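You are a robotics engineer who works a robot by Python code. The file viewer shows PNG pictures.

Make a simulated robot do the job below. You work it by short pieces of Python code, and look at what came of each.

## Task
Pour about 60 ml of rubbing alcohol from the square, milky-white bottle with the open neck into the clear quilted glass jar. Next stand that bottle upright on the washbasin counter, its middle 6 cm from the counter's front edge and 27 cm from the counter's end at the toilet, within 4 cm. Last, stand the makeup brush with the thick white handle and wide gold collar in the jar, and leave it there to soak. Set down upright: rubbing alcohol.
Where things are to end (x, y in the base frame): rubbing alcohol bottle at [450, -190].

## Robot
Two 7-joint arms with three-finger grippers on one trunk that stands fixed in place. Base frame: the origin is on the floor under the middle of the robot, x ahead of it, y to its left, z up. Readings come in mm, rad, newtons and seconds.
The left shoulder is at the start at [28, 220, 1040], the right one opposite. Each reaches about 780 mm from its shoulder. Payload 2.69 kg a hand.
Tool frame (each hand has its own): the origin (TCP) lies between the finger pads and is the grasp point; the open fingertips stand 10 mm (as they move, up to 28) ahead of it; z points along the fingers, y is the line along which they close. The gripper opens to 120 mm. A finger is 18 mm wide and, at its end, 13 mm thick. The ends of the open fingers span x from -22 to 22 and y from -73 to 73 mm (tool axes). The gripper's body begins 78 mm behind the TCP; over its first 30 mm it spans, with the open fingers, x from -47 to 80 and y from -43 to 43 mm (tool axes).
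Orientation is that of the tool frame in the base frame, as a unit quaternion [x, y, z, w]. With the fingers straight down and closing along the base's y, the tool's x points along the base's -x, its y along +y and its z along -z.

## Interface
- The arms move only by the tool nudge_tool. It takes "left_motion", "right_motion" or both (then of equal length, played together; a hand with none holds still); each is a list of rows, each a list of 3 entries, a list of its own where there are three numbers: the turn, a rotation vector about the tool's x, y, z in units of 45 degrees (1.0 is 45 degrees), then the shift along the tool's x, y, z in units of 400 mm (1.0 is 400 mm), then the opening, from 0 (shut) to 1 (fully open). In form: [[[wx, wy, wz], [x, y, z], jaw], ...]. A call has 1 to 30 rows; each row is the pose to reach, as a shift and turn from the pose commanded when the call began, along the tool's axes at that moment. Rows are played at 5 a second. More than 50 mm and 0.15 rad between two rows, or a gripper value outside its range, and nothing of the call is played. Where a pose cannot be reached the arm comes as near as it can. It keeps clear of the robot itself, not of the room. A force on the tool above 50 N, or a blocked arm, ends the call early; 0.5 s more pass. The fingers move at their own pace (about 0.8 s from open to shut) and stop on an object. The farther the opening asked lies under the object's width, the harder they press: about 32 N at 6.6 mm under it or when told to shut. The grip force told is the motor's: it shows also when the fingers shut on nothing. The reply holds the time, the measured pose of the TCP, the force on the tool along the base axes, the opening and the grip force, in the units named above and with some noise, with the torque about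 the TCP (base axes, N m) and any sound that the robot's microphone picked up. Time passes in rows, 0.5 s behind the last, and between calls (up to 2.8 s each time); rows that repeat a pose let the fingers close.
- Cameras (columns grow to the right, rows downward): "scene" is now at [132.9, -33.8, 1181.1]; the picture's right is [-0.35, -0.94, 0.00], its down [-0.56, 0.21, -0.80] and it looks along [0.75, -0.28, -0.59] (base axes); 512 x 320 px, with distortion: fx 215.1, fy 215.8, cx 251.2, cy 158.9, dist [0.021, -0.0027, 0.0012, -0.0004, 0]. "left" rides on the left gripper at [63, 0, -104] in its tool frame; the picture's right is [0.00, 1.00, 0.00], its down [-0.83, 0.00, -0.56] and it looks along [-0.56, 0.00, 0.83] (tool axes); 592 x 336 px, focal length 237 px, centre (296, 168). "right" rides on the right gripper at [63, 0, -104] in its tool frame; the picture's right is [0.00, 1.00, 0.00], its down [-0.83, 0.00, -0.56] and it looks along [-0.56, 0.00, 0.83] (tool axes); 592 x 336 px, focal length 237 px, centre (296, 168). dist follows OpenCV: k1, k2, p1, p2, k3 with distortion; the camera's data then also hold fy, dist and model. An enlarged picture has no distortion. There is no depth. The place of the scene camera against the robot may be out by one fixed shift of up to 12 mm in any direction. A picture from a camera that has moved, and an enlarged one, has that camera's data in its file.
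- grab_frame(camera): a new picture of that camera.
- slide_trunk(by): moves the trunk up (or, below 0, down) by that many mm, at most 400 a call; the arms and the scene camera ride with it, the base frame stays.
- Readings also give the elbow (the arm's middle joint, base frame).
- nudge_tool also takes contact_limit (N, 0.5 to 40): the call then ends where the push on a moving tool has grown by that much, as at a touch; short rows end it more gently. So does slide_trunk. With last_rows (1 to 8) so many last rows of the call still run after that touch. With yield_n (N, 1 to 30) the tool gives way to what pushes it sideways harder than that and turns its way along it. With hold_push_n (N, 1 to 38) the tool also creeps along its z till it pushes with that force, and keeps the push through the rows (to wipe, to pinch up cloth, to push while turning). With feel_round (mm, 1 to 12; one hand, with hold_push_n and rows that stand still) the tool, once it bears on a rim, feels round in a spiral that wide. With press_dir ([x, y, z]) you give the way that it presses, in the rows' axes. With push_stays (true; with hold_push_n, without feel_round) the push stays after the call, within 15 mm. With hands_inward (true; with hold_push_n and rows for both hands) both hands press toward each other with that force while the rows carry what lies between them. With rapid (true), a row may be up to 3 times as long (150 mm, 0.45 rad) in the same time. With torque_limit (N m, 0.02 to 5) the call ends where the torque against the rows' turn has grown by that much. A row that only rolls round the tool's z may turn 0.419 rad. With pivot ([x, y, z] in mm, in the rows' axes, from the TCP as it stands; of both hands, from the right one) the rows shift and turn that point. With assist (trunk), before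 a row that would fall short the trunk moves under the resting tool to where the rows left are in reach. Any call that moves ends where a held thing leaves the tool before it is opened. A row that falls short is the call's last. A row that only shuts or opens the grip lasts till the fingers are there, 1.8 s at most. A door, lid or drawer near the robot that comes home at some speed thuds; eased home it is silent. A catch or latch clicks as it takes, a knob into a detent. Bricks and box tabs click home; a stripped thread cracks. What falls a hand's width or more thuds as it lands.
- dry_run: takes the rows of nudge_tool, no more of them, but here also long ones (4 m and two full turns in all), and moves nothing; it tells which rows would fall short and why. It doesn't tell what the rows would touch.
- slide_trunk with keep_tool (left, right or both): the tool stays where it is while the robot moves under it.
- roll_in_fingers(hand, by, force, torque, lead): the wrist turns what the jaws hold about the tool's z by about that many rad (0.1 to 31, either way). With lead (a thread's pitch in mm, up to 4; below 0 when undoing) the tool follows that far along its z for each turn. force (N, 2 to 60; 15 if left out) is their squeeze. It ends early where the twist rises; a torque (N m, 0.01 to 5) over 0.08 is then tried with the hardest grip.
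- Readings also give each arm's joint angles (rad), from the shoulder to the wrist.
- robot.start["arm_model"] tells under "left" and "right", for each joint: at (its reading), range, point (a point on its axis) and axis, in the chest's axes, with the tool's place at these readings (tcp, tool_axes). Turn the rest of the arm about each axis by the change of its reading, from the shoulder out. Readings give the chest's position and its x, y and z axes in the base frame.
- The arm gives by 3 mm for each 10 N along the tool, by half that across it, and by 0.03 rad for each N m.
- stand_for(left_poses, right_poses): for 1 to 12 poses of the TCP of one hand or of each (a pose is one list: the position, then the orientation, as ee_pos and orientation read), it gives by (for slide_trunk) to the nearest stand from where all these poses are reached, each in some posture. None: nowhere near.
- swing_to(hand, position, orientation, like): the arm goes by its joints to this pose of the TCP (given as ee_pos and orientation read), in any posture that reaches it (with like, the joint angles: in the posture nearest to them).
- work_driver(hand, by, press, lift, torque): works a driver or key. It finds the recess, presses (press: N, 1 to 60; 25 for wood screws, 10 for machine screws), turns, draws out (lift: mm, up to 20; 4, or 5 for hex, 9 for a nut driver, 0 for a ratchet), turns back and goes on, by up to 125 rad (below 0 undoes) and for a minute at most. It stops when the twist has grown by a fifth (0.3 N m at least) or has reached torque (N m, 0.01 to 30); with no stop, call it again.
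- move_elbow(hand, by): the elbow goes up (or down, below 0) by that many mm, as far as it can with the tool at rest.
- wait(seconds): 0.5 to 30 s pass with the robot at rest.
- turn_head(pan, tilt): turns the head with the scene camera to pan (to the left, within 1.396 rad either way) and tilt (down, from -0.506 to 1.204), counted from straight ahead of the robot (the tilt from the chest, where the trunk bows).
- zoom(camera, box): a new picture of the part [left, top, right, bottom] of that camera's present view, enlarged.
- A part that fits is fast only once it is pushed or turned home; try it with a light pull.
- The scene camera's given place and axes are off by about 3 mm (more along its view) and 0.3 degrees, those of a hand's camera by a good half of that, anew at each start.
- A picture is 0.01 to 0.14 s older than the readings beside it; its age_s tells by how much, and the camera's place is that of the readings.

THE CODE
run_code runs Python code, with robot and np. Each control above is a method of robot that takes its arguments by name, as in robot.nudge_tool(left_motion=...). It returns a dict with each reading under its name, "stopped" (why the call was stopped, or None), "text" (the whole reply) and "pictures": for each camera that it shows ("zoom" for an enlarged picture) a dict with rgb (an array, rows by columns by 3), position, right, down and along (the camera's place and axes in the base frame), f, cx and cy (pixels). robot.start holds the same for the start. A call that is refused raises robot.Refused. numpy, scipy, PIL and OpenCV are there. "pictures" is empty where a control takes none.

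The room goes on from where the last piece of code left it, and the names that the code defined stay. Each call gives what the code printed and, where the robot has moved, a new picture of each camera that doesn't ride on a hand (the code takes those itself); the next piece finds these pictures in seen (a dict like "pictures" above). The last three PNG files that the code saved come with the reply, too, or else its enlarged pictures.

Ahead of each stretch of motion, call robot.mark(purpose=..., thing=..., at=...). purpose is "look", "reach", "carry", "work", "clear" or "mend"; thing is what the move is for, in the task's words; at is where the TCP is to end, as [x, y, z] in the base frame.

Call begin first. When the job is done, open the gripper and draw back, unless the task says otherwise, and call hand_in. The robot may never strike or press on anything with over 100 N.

Request:
begin()

```text
The code runs in /workdir/runs/start0.
time: 0.0
left_ee_pos: [343.7, 24.4, 1108.5]
left_orientation: [0.0, 1.0, -0.001, 0.001]
left_ft_force: [-0.7, -0.5, 0.4]
left_ft_torque: [-0.02, 0.04, 0.02]
left_gripper_width: 120.0
left_grasp_force: 0.1
left_joint angles: [2.878, 0.169, 1.154, 1.374, -0.572, -1.653, 1.025]
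left_elbow: [187.7, 244.6, 1284.8]
right_ee_pos: [319.0, -252.8, 1139.2]
right_orientation: [0.0, 1.0, 0.0, 0.0]
right_ft_force: [0.3, 0.2, -0.7]
right_ft_torque: [-0.01, 0.01, 0.01]
right_gripper_width: 119.9
right_grasp_force: 0.0
right_joint angles: [2.958, 0.794, 1.182, 1.588, -0.81, -1.988, 0.808]
right_elbow: [141.1, -408.9, 1233.5]
trunk travel left (down, up): [-403.0, 34.0]
chest position: [9.1, 0.5, 1045.8]
chest axes: [[0.9585, -0.0002, -0.2852], [0.0002, 1.0, 0.0], [0.2852, -0.0001, 0.9585]]
head pan, tilt: [-0.356, 0.637]
at 0 s; pictures: scene
```

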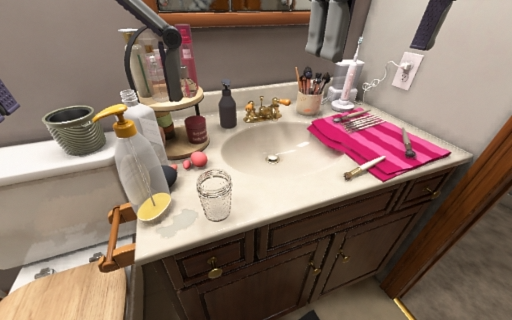

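```python
from PIL import Image
print(robot.start.keys())
s=robot.start['pictures']['scene']
print({k:v for k,v in s.items() if k!='rgb'})
print(robot.start['arm_model'])
def save(p,name,scale=1):
    im=Image.fromarray(p['rgb'])
    if scale!=1: im=im.resize((int(im.width*scale),int(im.height*scale)),Image.LANCZOS)
    im.save(name)
save(s,'s0.png',3)
L=robot.grab_frame(camera='left')['pictures']['left']; R=robot.grab_frame(camera='right')['pictures']['right']
save(L,'l0.png',2); save(R,'r0.png',2)
for p in (L,R): print({k:v for k,v in p.items() if k!='rgb'})
```

```text
dict_keys(['stopped', 'text', 'time', 'left_ee_pos', 'left_orientation', 'left_ft_force', 'left_ft_torque', 'left_gripper_width', 'left_grasp_force', 'left_joint angles', 'left_elbow', 'right_ee_pos', 'right_orientation', 'right_ft_force', 'right_ft_torque', 'right_gripper_width', 'right_grasp_force', 'right_joint angles', 'right_elbow', 'trunk travel left (down, up)', 'chest position', 'chest axes', 'head pan, tilt', 'pictures', 'arm_model'])
{'position': array([ 132.9,  -33.8, 1181.1]), 'right': array([-0.3487, -0.9372,  0.    ]), 'down': array([-0.5569,  0.2072, -0.8043]), 'along': array([ 0.7538, -0.2805, -0.5942]), 'f': 215.1, 'cx': 251.2, 'cy': 158.9, 'fy': 215.8, 'dist': array([ 0.021 , -0.0027,  0.0012, -0.0004,  0.    ]), 'model': 'radial', 'age_s': 0.095}
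{'left': {'at': [2.87822, 0.16982, 1.15454, 1.3741, -0.57229, -1.65352, 1.02398], 'range': [[-1.15192, 2.96706], [-0.40143, 2.56563], [-2.56563, 2.56563], [0.03491, 2.51327], [-2.86234, 2.86234], [-2.00713, 2.00713], [-3.00197, 3.00197]], 'point': [[20.0, 154.2, 0.0], [20.0, 220.2, 0.0], [42.4, 235.0, 83.1], [106.9, 243.9, 278.4], [152.3, 180.4, 324.2], [238.7, 24.8, 366.1], [254.5, 24.8, 313.4]], 'axis': [[0.0, -1.0, 0.0], [-0.9655, 0.0, 0.2604], [-0.2566, -0.1689, -0.9516], [0.8653, 0.3985, -0.3041], [-0.4725, 0.851, -0.2291], [-0.8181, -0.5202, -0.2452], [-0.2876, 0.001, 0.9577]], 'slides': [False, False, False, False, False, False, False], 'tcp': [302.1, 24.6, 155.0], 'tool_axes': [[-0.9577, -0.0002, -0.2876], [0.0001, 1.0, -0.001], [0.2876, -0.001, -0.9577]]}, 'right': {'at': [2.95886, 0.79412, 1.18141, 1.5879, -0.80913, -1.98706, 0.80739], 'range': [[-1.15192, 2.96706], [-0.40143, 2.56563], [-2.56563, 2.56563], [0.03491, 2.51327], [-2.86234, 2.86234], [-2.00713, 2.00713], [-3.00197, 3.00197]], 'point': [[20.0, -154.2, 0.0], [20.0, -220.2, 0.0], [31.1, -282.5, 60.2], [71.1, -409.6, 217.1], [117.1, -372.6, 285.8], [206.9, -251.9, 389.6], [222.6, -251.9, 336.9]], 'axis': [[0.0, -1.0, 0.0], [0.9833, 0.0, -0.1817], [0.1274, -0.7133, 0.6892], [-0.8605, 0.266, 0.4344], [0.4909, 0.6605, 0.5681], [0.6922, -0.6917, 0.2061], [0.2853, 0.0, -0.9584]], 'slides': [False, False, False, False, False, False, False], 'tcp': [269.7, -251.9, 178.4], 'tool_axes': [[-0.9584, 0.0003, -0.2853], [0.0003, 1.0, 0.0001], [0.2853, 0.0, -0.9584]]}}
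{'position': array([ 279.7,   24.7, 1211.5]), 'right': array([ 6.e-03,  1.e+00, -7.e-04]), 'down': array([ 0.8297, -0.0046,  0.5583]), 'along': array([ 0.5583, -0.0039, -0.8297]), 'f': 236.6, 'cx': 296.0, 'cy': 168.0, 'age_s': 0.09}
{'position': array([ 254.9, -252.2, 1245.1]), 'right': array([-0.0039,  1.    , -0.0018]), 'down': array([0.8312, 0.0043, 0.5559]), 'along': array([ 5.559e-01,  7.000e-04, -8.312e-01]), 'f': 236.6, 'cx': 296.0, 'cy': 168.0, 'age_s': 0.12}
at 0 s; pictures: s0.png, l0.png, r0.png
```

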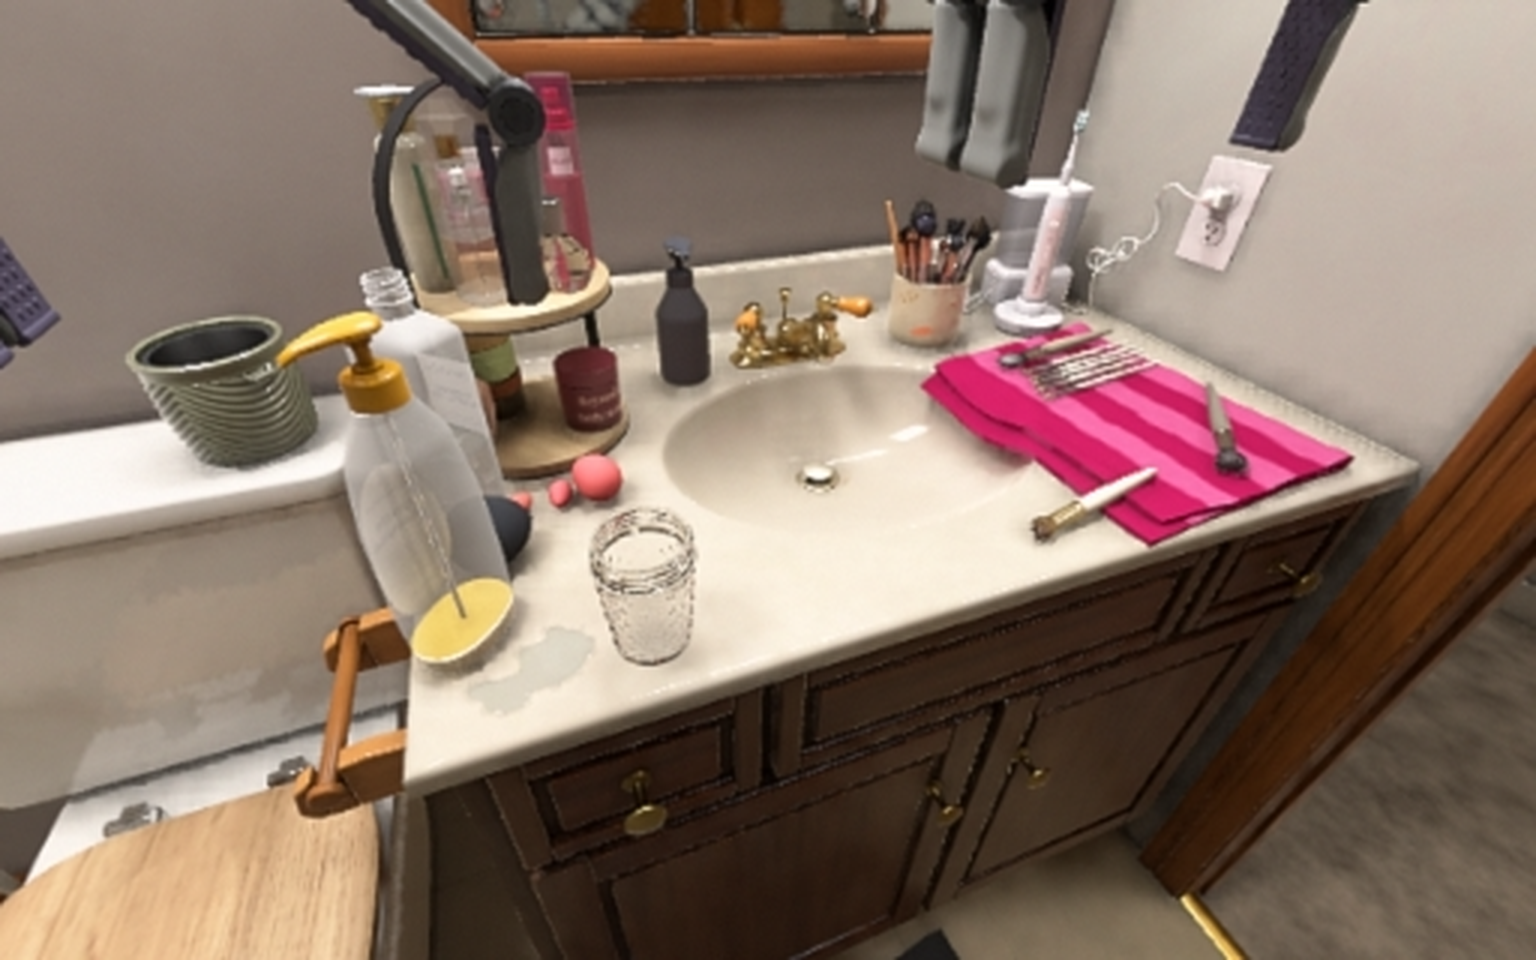

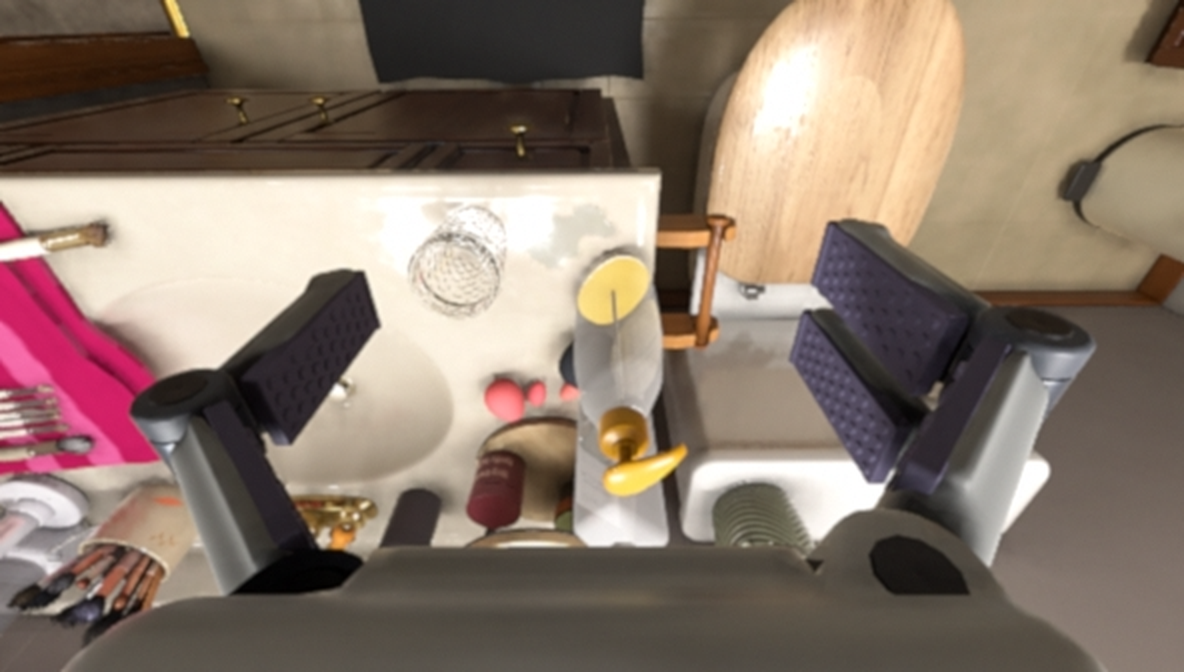

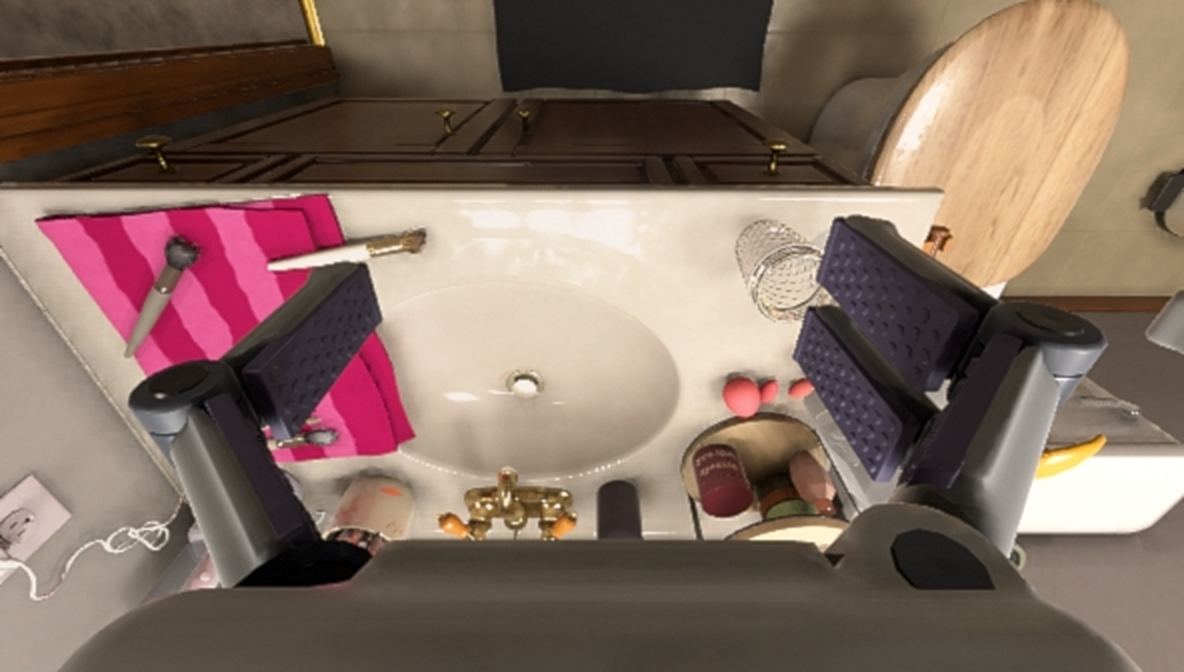

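```python
Z={}
def zoom(cam,box,name):
    r=robot.zoom(camera=cam,box=box); p=r['pictures']['zoom']; Z[name]=p; save(p,name+'.png'); 
    print(name,p['rgb'].shape,{k:v for k,v in p.items() if k!='rgb'}); return p
zoom('scene',[90,70,250,230],'za')
zoom('left',[190,80,370,290],'zb')
zoom('right',[350,90,560,280],'zc')
```

```text
za (320, 512, 3) {'position': array([ 132.9,  -33.8, 1181.1]), 'right': array([-0.3487, -0.9372,  0.    ]), 'down': array([-0.5569,  0.2072, -0.8043]), 'along': array([ 0.7538, -0.2805, -0.5942]), 'f': 432.9, 'cx': 417.5, 'cy': 177.8, 'age_s': 0.095}
zb (336, 592, 3) {'position': array([ 279.7,   24.7, 1211.5]), 'right': array([ 6.e-03,  1.e+00, -7.e-04]), 'down': array([ 0.8297, -0.0046,  0.5583]), 'along': array([ 0.5583, -0.0039, -0.8297]), 'f': 378.6, 'cx': 321.6, 'cy': 140.8, 'age_s': 0.09}
zc (336, 592, 3) {'position': array([ 254.9, -252.2, 1245.1]), 'right': array([-0.0039,  1.    , -0.0018]), 'down': array([0.8312, 0.0043, 0.5559]), 'along': array([ 5.559e-01,  7.000e-04, -8.312e-01]), 'f': 418.5, 'cx': 68.5, 'cy': 137.9, 'age_s': 0.12}
at 0 s; pictures: za.png, zb.png, zc.png
```

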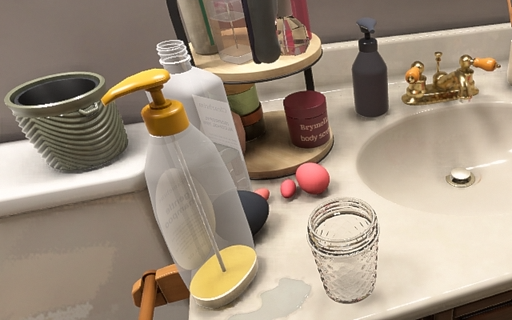

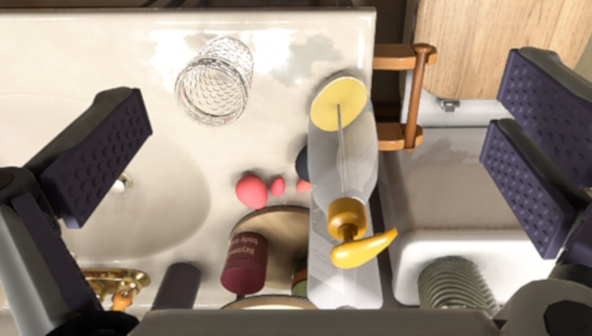

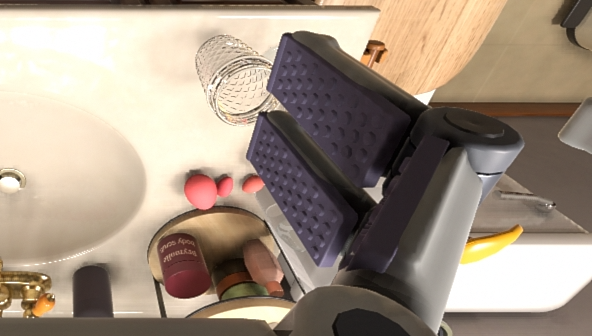

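```python
import cv2
from scipy.spatial.transform import Rotation as Ro
def ray(p,u,v):
    if 'dist' in p and p.get('dist') is not None:
        K=np.array([[p['f'],0,p['cx']],[0,p['fy'],p['cy']],[0,0,1]])
        x,y=cv2.undistortPoints(np.array([[[u,v]]],float),K,np.array(p['dist']))[0,0]
    else:
        x=(u-p['cx'])/p['f']; y=(v-p['cy'])/p.get('fy',p['f'])
    d=np.array(p['along'])+x*np.array(p['right'])+y*np.array(p['down'])
    return np.array(p['position'],float),d/np.linalg.norm(d)
def onz(p,u,v,z):
    o,d=ray(p,u,v); return o+d*(z-o[2])/d[2]
def tri(*obs):
    A=np.zeros((3,3));b=np.zeros(3);rs=[]
    for p,u,v in obs:
        o,d=ray(p,u,v);M=np.eye(3)-np.outer(d,d);A+=M;b+=M@o;rs.append((o,M))
    X=np.linalg.solve(A,b)
    return X.round(1),[round(float(np.linalg.norm(M@(X-o))),1) for o,M in rs]
def proj(p,X):
    X=np.atleast_2d(np.array(X,float))-p['position']
    z=X@p['along'];x=X@p['right']/z;y=X@p['down']/z
    if 'dist' in p and p.get('dist') is not None:
        k1,k2,p1,p2,k3=p['dist'];r2=x*x+y*y;k=1+k1*r2+k2*r2*r2+k3*r2**3
        x,y=x*k+2*p1*x*y+p2*(r2+2*x*x),y*k+p1*(r2+2*y*y)+2*p2*x*y
    return np.stack([p['cx']+p['f']*x,p['cy']+p.get('fy',p['f'])*y],-1)
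def zoom(cam,box,name,scale=2):
    r=robot.zoom(camera=cam,box=box); p=r['pictures']['zoom']; Z[name]=p; save(p,name+'.png',scale); return p
zoom('scene',[90,80,202,150],'z1')
zoom('scene',[104,140,248,230],'z2')
zoom('scene',[330,135,410,185],'z3')
S=s
print('corner',tri((S,405/3,791/3),(L,660/2,172/2),(R,943/2,190/2)))
print('drain',tri((S,818/3,473/3),(R,524/2,384/2)))
print('ball',tri((S,597/3,478/3),(L,505/2,399/2),(R,742/2,396/2)))
print('pump tip',tri((S,280/3,362/3),(L,685/2,449/2),(R,1104/2,438/2)))
print('brush tip',tri((S,1155/3,472/3),(R,270/2,266/2)))
print('brush hair',tri((S,1035/3,533/3),(R,424/2,240/2),(L,108/2,233/2)))
```

```text
corner (array([390.1,  83.8, 798.4]), [7.6, 2.1, 5.6])
drain (array([ 724.7, -349.9,  688.8]), [9.2, 9.2])
ball (array([624.6, -70.7, 824.2]), [7.9, 2.4, 5.7])
pump tip (array([ 473.5,   74.6, 1035.7]), [6.7, 2.1, 4.8])
brush tip (array([ 463.3, -567.9,  818.2]), [5.3, 5.3])
brush hair (array([ 439.8, -414.1,  806.1]), [6.2, 5.3, 1.6])
at 0 s; pictures: z1.png, z2.png, z3.png
```

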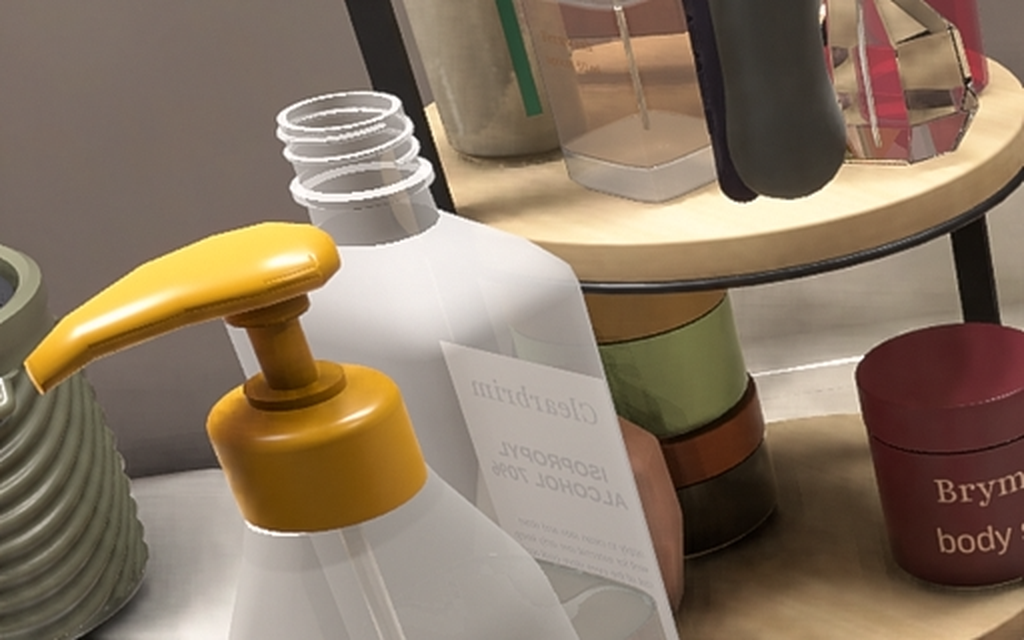

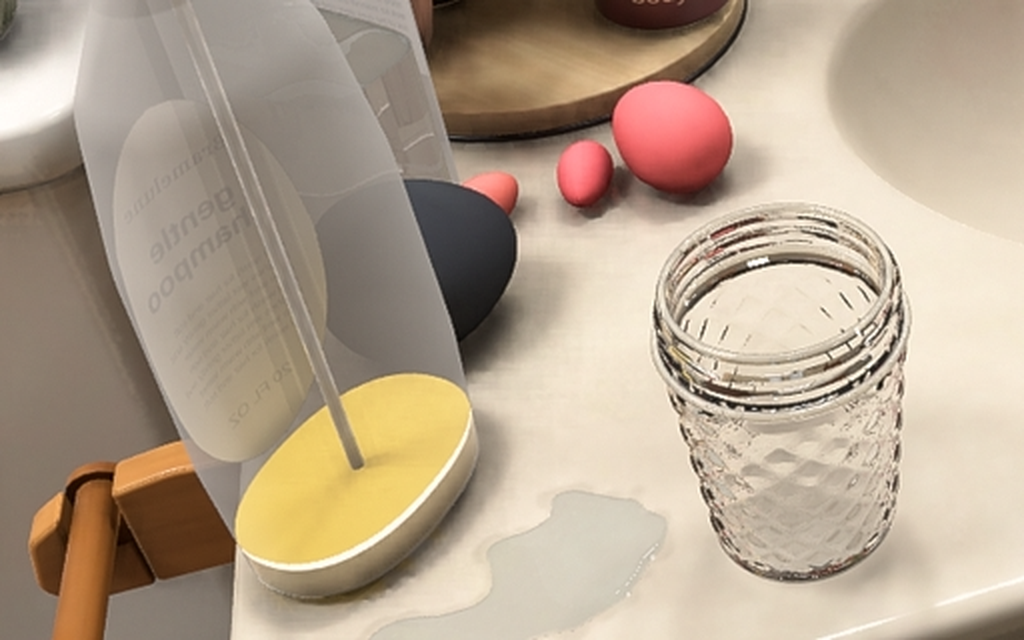

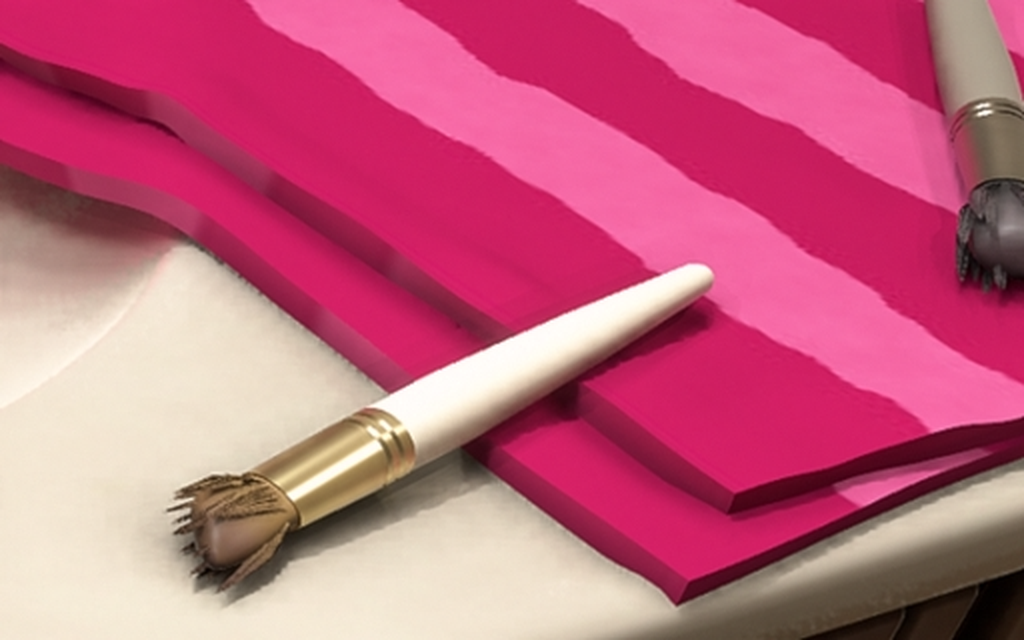

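```python
zoom('left',[200,80,370,176],'l1')
zoom('left',[220,170,390,280],'l2')
zoom('right',[350,85,500,215],'r1')
```

```text
at 0 s; pictures: l1.png, l2.png, r1.png
```

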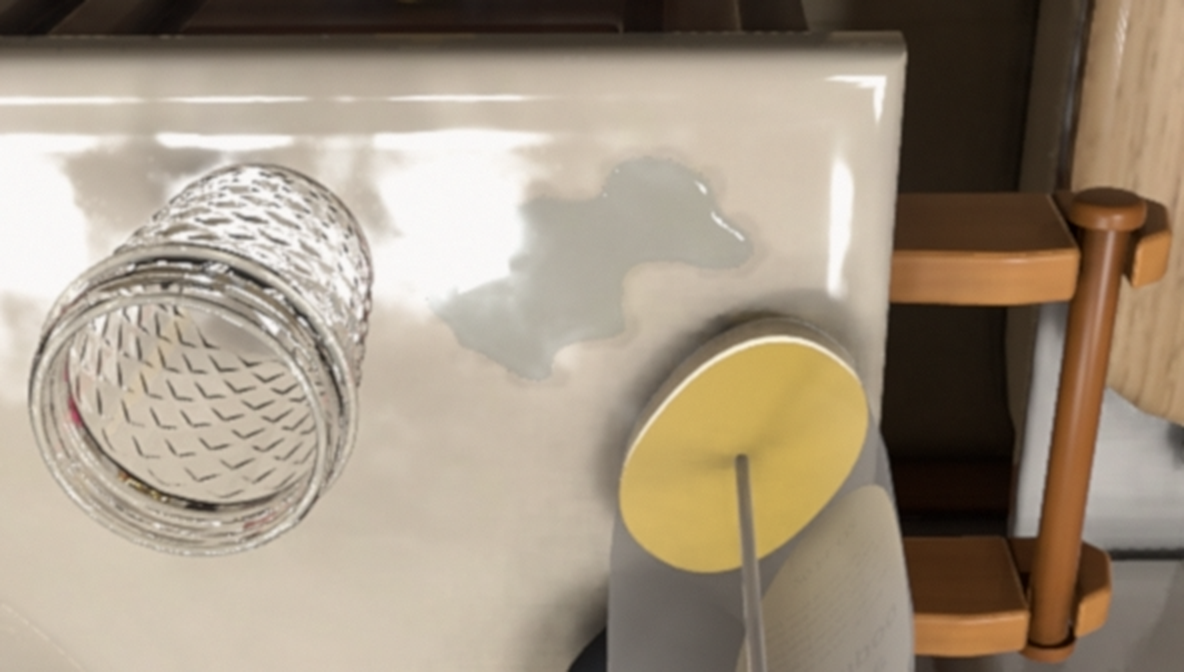

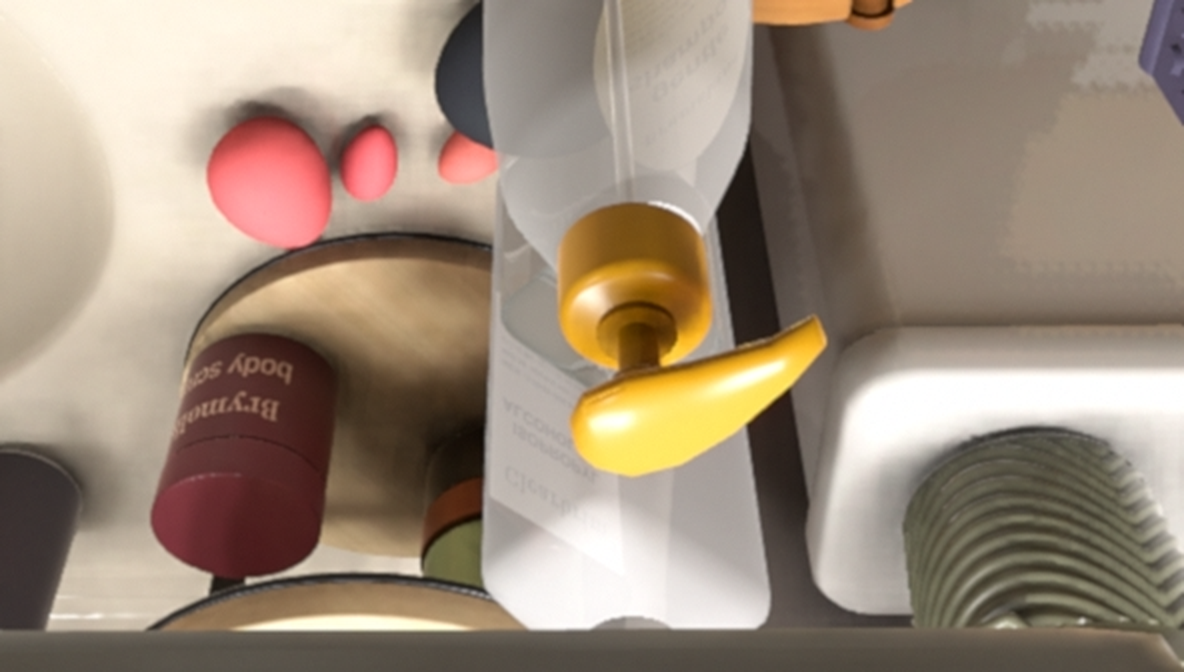

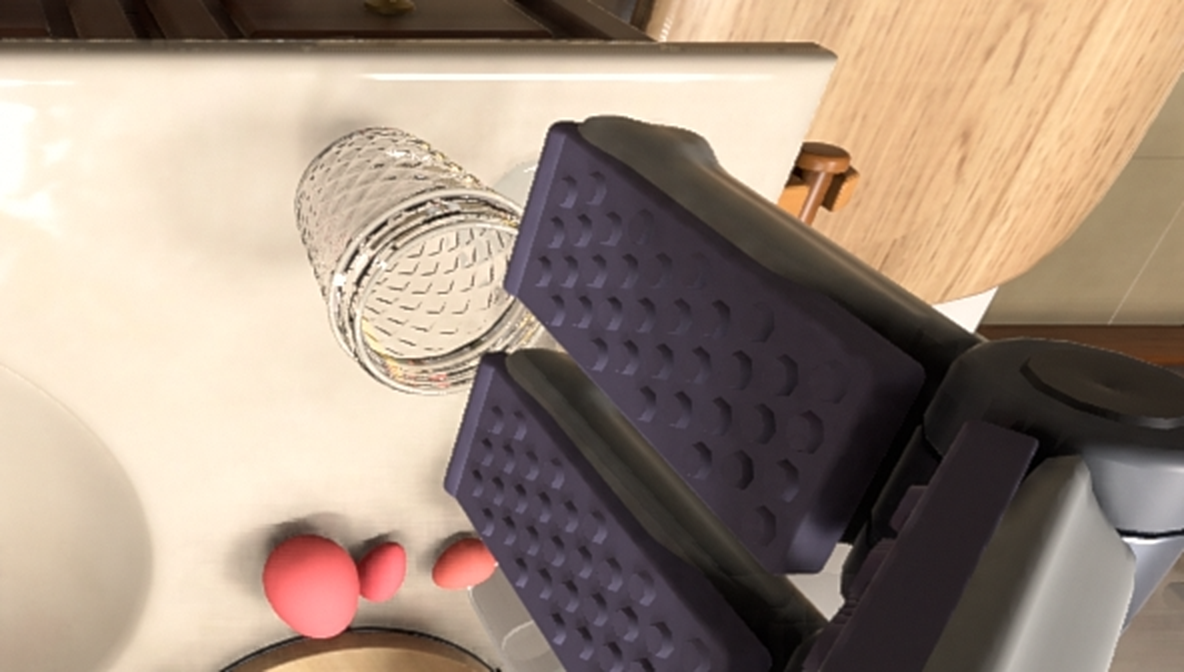

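```python
zoom('right',[120,90,230,152],'r2')
zoom('scene',[120,200,248,280],'z4')
zoom('left',[0,90,90,141],'l3')
```

```text
at 0 s; pictures: r2.png, z4.png, l3.png
```

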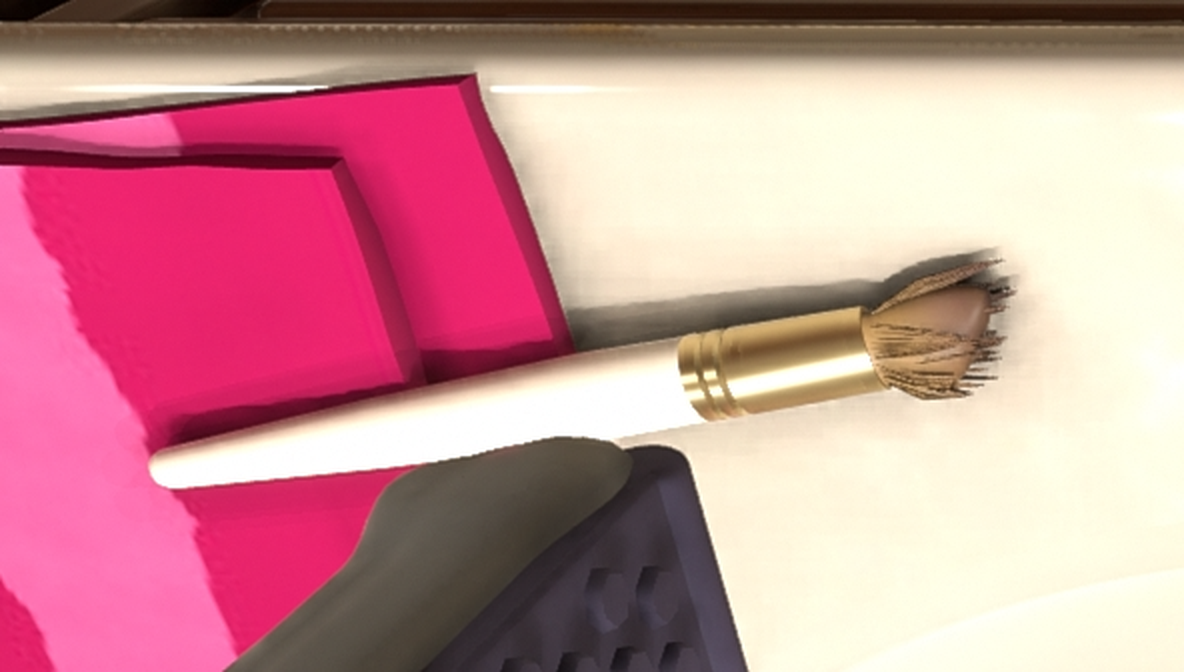

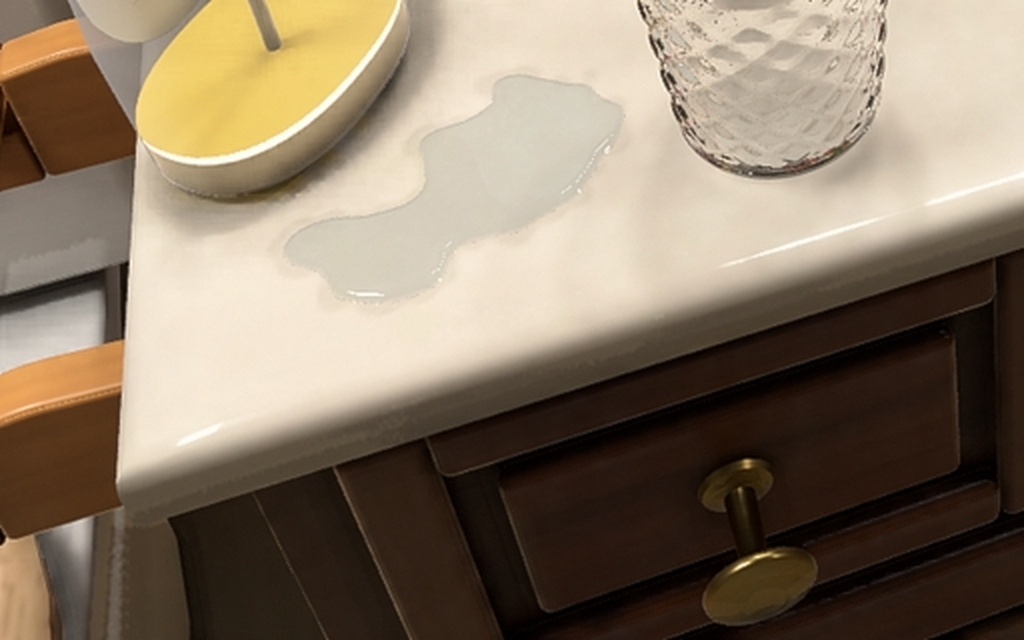

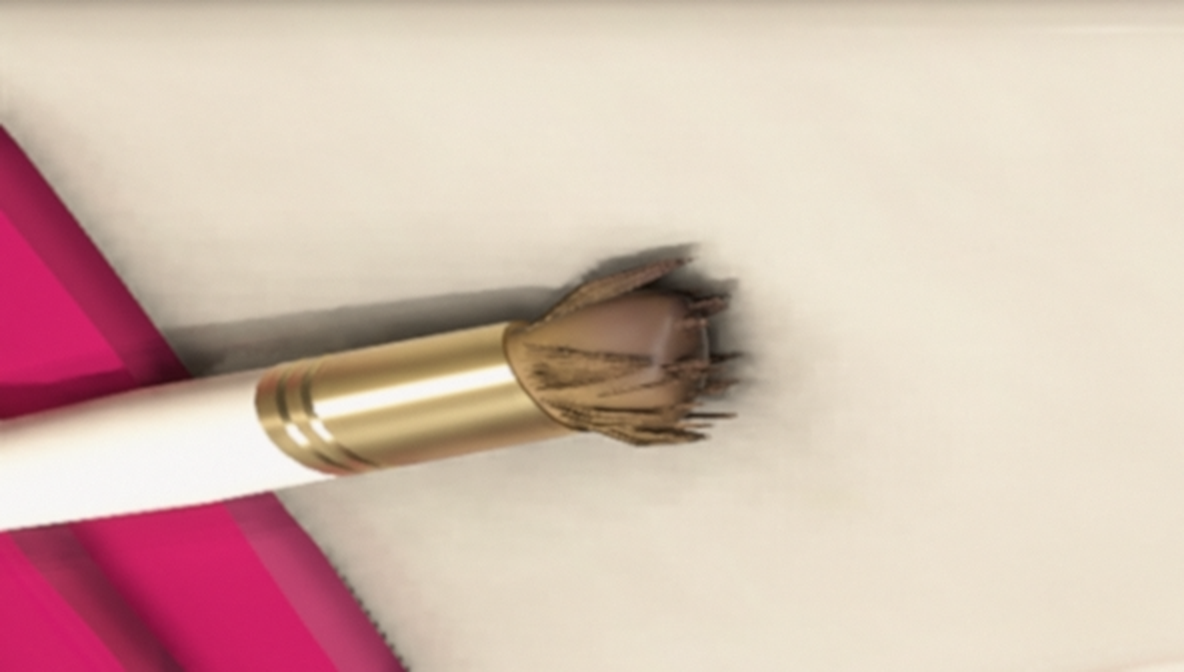

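```python
from scipy.optimize import least_squares
def o(n,u,v,sc=2): return (Z[n],(u+0.5)/sc-0.5,(v+0.5)/sc-0.5)
pts={
'ball':[o('z2',672,137),o('l2',270,182),o('r1',311,585)],
'egg':[o('z2',585,174),o('l2',369,163),o('r1',380,571)],
'pumptip':[o('z1',33,377),o('l2',820,328),(R,1104/2,439/2)],
'straw':[o('z2',357,466),o('l1',741,457)],
'towel1':[o('z3',685,583),o('r2',460,85)],
'towel2':[o('z3',733,491),o('r2',332,168)],
'bristle':[o('z3',222,590),o('r2',1002,260),o('l3',695,258)],
'btip':[o('z3',703,277),o('r2',165,469)],
'collar':[o('z3',385,441),o('r2',700,379),o('l3',305,421)],
'collar2':[o('z3',275,499),o('r2',875,348),o('l3',545,376)],
'puddle':[o('z4',286,250),o('l1',752,250)],
}
for k,v in pts.items():
    print(k,tri(*v), tri(*v[1:]) if len(v)==3 else '')
def isS(p): return abs(p['position'][0]-132.9)<1
def res(x):
    r=[]
    for k,v in pts.items():
        vv=[]
        for p,u,w in v:
            if isS(p):
                p=dict(p);p['position']=p['position']+x[:3]
            vv.append((p,u,w))
        A=np.zeros((3,3));b=np.zeros(3);rs=[]
        for p,u,w in vv:
            oo,d=ray(p,u,w);M=np.eye(3)-np.outer(d,d);A+=M;b+=M@oo;rs.append((oo,M))
        X=np.linalg.solve(A,b)
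        for oo,M in rs: r+=list(M@(X-oo))
    return np.r_[r,x*0.1]
f=least_squares(res,np.zeros(3));print(f.x,np.sqrt(np.mean(f.fun**2)))
SOFF=f.x
def fix(p):
    p=dict(p);p['position']=p['position']+SOFF;return p
for k,v in pts.items():
    print(k,tri(*[((fix(p) if isS(p) else p),u,w) for p,u,w in v]))
```

```text
ball (array([625.6, -71.2, 823.8]), [8.5, 2.6, 6.1]) (array([627.4, -74.2, 817.3]), [1.0, 1.0])
egg (array([624.7, -36.9, 815.1]), [8.9, 2.6, 6.4]) (array([627.2, -39.4, 807.4]), [1.0, 1.0])
pumptip (array([ 473.5,   74.7, 1035.4]), [6.8, 2.9, 4.4]) (array([ 475.4,   74.1, 1030.6]), [0.2, 0.2])
straw (array([474.3,  43.1, 850.7]), [2.2, 2.2]) 
towel1 (array([ 396. , -496.2,  808.9]), [5.7, 5.7]) 
towel2 (array([ 408.1, -518.1,  816.8]), [5.9, 5.9]) 
bristle (array([ 427.3, -409.7,  805.8]), [6.2, 5.2, 2.1]) (array([ 427.5, -416.4,  797.3]), [0.8, 0.8])
btip (array([ 462.3, -564.7,  822. ]), [5.4, 5.4]) 
collar (array([ 446.5, -465.5,  814.6]), [6.3, 5.1, 1.6]) (array([ 446.7, -472.7,  807.7]), [0.8, 0.8])
collar2 (array([ 442. , -434. ,  810.9]), [6.3, 5.1, 2.0]) (array([ 442.4, -441.1,  802.9]), [0.7, 0.7])
puddle (array([428.8,  45.9, 829.6]), [2.4, 2.4]) 
[-7.3539157  -8.41909968 -7.09556936] 0.4192905040123107
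ball (array([627.4, -74.1, 817.3]), [0.2, 1.0, 1.1])
egg (array([626.8, -39.4, 808.3]), [0.6, 0.7, 1.3])
pumptip (array([ 475.3,   73.7, 1030.5]), [0.6, 0.4, 0.3])
straw (array([493.6,  42.9, 816.7]), [0.3, 0.3])
towel1 (array([ 394.4, -504.1,  799.9]), [0.5, 0.5])
towel2 (array([ 407. , -527.1,  807.1]), [0.6, 0.6])
bristle (array([ 427.2, -416.5,  797.9]), [0.9, 0.8, 1.1])
btip (array([ 462.6, -575.2,  811.6]), [0.0, 0.0])
collar (array([ 447.1, -473.8,  806. ]), [0.7, 0.6, 1.3])
collar2 (array([ 442.3, -441.5,  802.7]), [0.5, 0.6, 0.9])
puddle (array([443.1,  45.6, 795.5]), [0.3, 0.3])
at 0 s; pictures: none, as the robot has not moved
```

```python
for k in list(Z):
    if isS(Z[k]): Z[k]=fix(Z[k])
S=fix(s)
def fitcircle(obs,x0,fixr=None,fixz=None):
    def res(x):
        r=[]
        zz=x[2] if fixz is None else fixz
        rr=x[3] if fixr is None else fixr
        for p,u,v in obs:
            P=onz(p,u,v,zz); r.append(np.hypot(*(P[:2]-x[:2]))-rr)
        return r
    f=least_squares(res,x0);return f.x.round(1),np.round(f.fun,1)
rim=[o('z2',*q) for q in [(655,305),(680,250),(730,215),(790,203),(850,215),(890,245),(901,280),(880,325),(830,355),(750,365),(690,350)]]
rim+=[o('l1',*q) for q in [(48,400),(70,340),(110,305),(180,293),(250,310),(310,360),(330,430),(310,510),(270,545),(200,556),(120,535),(65,475)]]
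rim+=[o('r1',*q) for q in [(353,320),(370,270),(410,235),(470,220),(365,365),(400,388),(440,393)]]
print('rim',fitcircle(rim,[450,-60,890,35]))
base=[o('z2',*q) for q in [(722,545),(750,572),(800,582),(850,568),(885,535)]]+[o('l1',*q) for q in [(200,178),(250,163),(300,173),(345,205)]]+[o('r1',*q) for q in [(300,185),(330,143),(375,127)]]
print('base',fitcircle(base,[450,-60,797,30]))
print('neck',tri(o('z1',378,222),o('l2',630,645)))
for z in (980,1000,1010,1020,1030,1040): print(z,onz(*o('z1',339,116),z), onz(*o('z1',277,122),z),onz(*o('z1',401,108),z))
print('corner',onz(*o('z4',118,480),795),onz(*o('l1',905,50),795),onz(*o('r1',836,56),795))
print('edge',onz(*o('l1',880,420),795),onz(*o('l1',100,38),785),onz(*o('r2',600,22),785))
print('pump',tri(o('z1',295,383),o('l2',637,328)))
print('bottle base corner', tri(o('z2',455,170),o('r1',470,592)))
```

```text
rim (array([444.4, -81.8, 893.1,  32.2]), array([-0.7, -1.2,  1.2,  2.3,  2. ,  2.3,  2.6,  2.6,  1.2, -0.9, -0.8,
       -3.7, -3.4, -2. , -0.9,  0.7,  1.4, -0.3,  0.4,  1.2,  0.7,  0.8,
       -1.9, -1.2,  0.9,  1.7,  1. , -1.8, -2.3, -1.7]))
base (array([443.3, -82.1, 800. ,  26.6]), array([ 0.4,  0. , -0.3, -0.3, -0.1, -0.5, -0.8, -0.7, -0.1, -0.5,  1.3,
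        1.6]))
neck (array([645.1,  46.7, 986.9]), [0.7, 0.7])
980 [752.47766356  64.9676387  980.        ] [753.22873294  80.83376985 980.        ] [753.51016002  48.97445337 980.        ]
1000 [ 687.84701804   53.91771185 1000.        ] [ 688.52065936   68.14819673 1000.        ] [ 688.773074     39.57327085 1000.        ]
1010 [ 655.53169529   48.39274842 1010.        ] [ 656.16662257   61.80541017 1010.        ] [ 656.40453099   34.8726796  1010.        ]
1020 [ 623.21637253   42.86778499 1020.        ] [ 623.81258578   55.46262361 1020.        ] [ 624.03598798   30.17208834 1020.        ]
1030 [ 590.90104977   37.34282157 1030.        ] [ 591.45854899   49.11983705 1030.        ] [ 591.66744497   25.47149708 1030.        ]
1040 [ 558.58572701   31.81785814 1040.        ] [ 559.1045122    42.77705049 1040.        ] [ 559.29890196   20.77090582 1040.        ]
corner [392.74925255  82.539083   795.        ] [391.71417329  82.13181714 795.        ] [389.26042583  81.72458061 795.        ]
edge [493.94763869  82.63531289 795.        ] [ 390.25341615 -119.94746905  785.        ] [ 387.17985954 -484.26781029  785.        ]
pump (array([ 491.4,   41.9, 1015.7]), [0.7, 0.7])
bottle base corner (array([637.1,   5.2, 812.8]), [3.1, 3.1])
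at 0 s; pictures: none, as the robot has not moved
```

```python
def zoom(cam,box,name,scale=2):
    r=robot.zoom(camera=cam,box=box); p=r['pictures']['zoom']
    if cam=='scene': p=fix(p)
    Z[name]=p; save(p,name+'.png',scale); return p
zoom('scene',[105,115,190,168],'z5')
zoom('left',[262,218,362,275],'l4')
zoom('right',[335,180,465,275],'r3')
print('label',tri(o('z1',440,340),o('l2',618,578)),tri(o('z1',605,380),o('l2',488,503)))
```

```text
label (array([686.9,  47.7, 938. ]), [0.4, 0.4]) (array([655.8,   7.3, 933.4]), [0.1, 0.1])
at 0 s; pictures: z5.png, l4.png, r3.png
```

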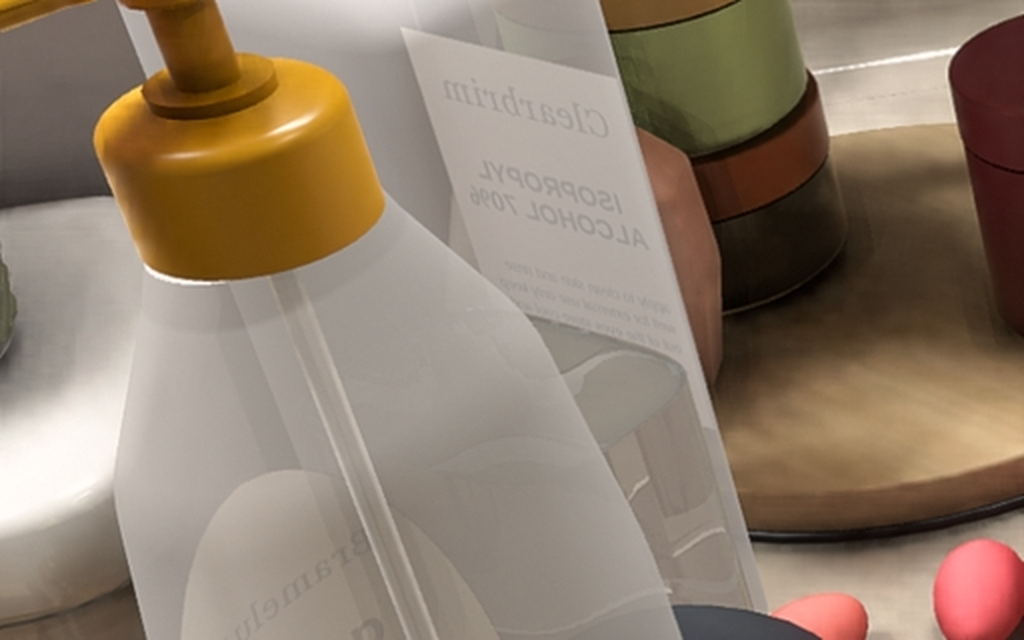

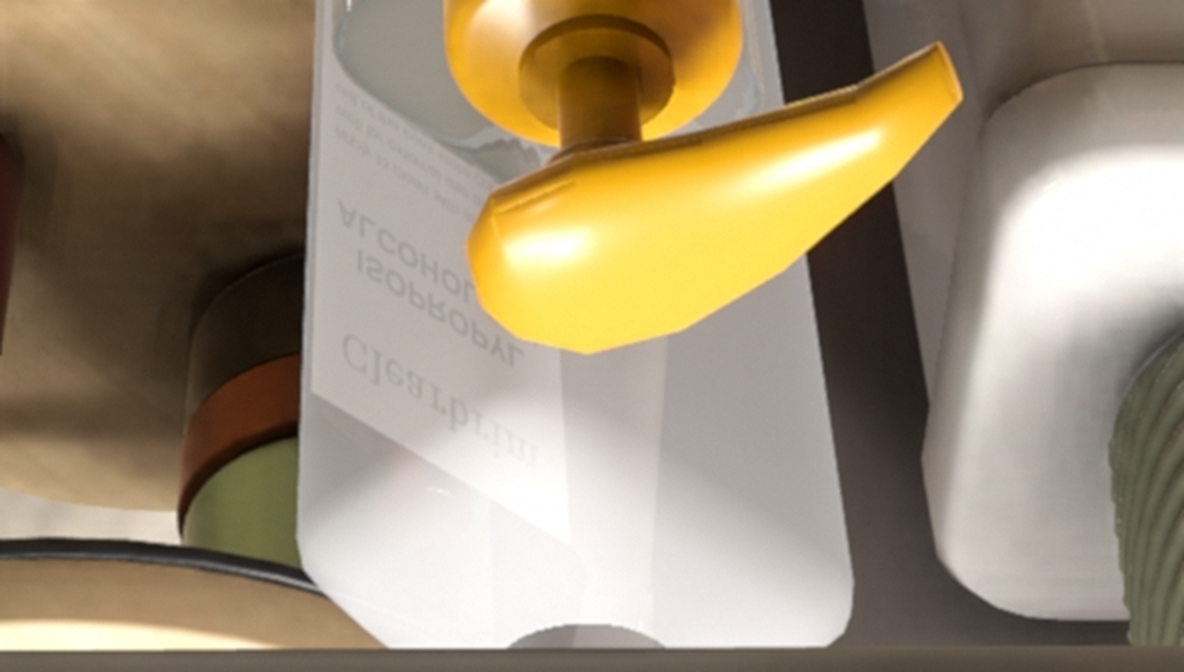

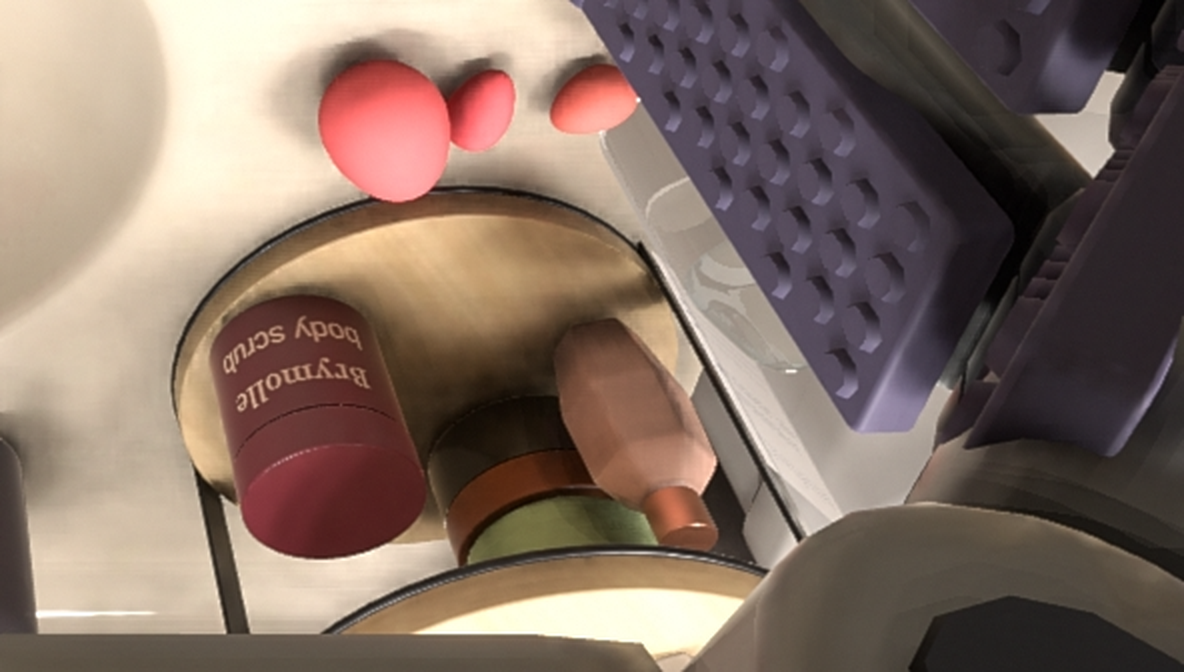

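```python
print('label',tri(o('z5',400,28),o('l4',570,545)),tri(o('z5',615,79),o('l4',312,391)))
# silhouettes -> vertical planes
def vplane(p,u,v):
    oo,d=ray(p,u,v); n=np.array([-d[1],d[0]]);n/=np.linalg.norm(n); return n,n@oo[:2]
sil=[(o('z5',612,40),-1),(o('z5',760,580),-1),(o('z1',228,320),1),(o('l4',305,250),-1),(o('l4',298,520),-1),(o('l4',852,570),1),(o('l4',808,260),1),(o('r3',640,215),-1),(o('r3',720,370),-1)]
def sup(n,x):
    a=x[2];e1=np.array([np.cos(a),np.sin(a)]);e2=np.array([-e1[1],e1[0]]);h=x[3];r=10
    return (h-r)*(abs(n@e1)+abs(n@e2))+r
def res(x):
    r=[]
    for ob,sg in sil:
        n,c=vplane(*ob); r.append(n@x[:2]+sg*sup(n,x)-c)
    r.append((x[2]-np.radians(52))*20)
    return r
f=least_squares(res,[645,47,0.9,34]);print(f.x,np.degrees(f.x[2]),np.round(f.fun,1))
# rack lower tray
lo=[o('r3',*q) for q in [(172,380),(200,300),(270,228),(360,195),(450,187),(540,200),(620,240)]]+[o('l2',*q) for q in [(188,350),(230,288),(300,246),(390,233),(480,243)]]+[o('z2',*q) for q in [(460,140),(560,137),(700,75),(745,15)]]
print('rack lo',fitcircle(lo,[750,-50,800,90]))
up=[o('r3',*q) for q in [(330,632),(420,585),(520,557),(620,548),(720,557)]]+[o('l2',*q) for q in [(150,628),(240,588),(340,575),(440,582)]]+[o('z1',*q) for q in [(600,292),(720,286),(850,262),(950,228),(1015,190)]]
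print('rack up',fitcircle(up,[750,-50,950,90]))
zoom('scene',[0,85,128,165],'z6')
zoom('left',[325,205,445,275],'l5')
zoom('scene',[110,15,230,110],'z7')
```

```text
label (array([688.3,  49. , 936.7]), [0.3, 0.3]) (array([648.7,   7.8, 936.5]), [0.3, 0.3])
[637.79860899  45.44697378   0.88592636  30.60649739] 50.75984125488824 [ 1.1 -0.2  2.1 -0.  -0.5 -0.9 -1.2 -0.9  0.4 -0.4]
rack lo (array([762.6, -35.3, 797.9,  91.6]), array([ 0.4,  0.4,  4.6,  2.8,  0.6, -0.1,  1.5, -0.3, -2.1, -0.9, -1.5,
       -0.1, -2. ,  0.1, -2.6, -0.8]))
rack up (array([763.3, -32.9, 950.1,  96.2]), array([-0.5,  0.2,  0.7,  0.4,  0.5, -1.2, -0.1, -0.2, -0.4, -0.2, -0.2,
       -0.3,  0.2,  1.1]))
at 0 s; pictures: z6.png, l5.png, z7.png
```

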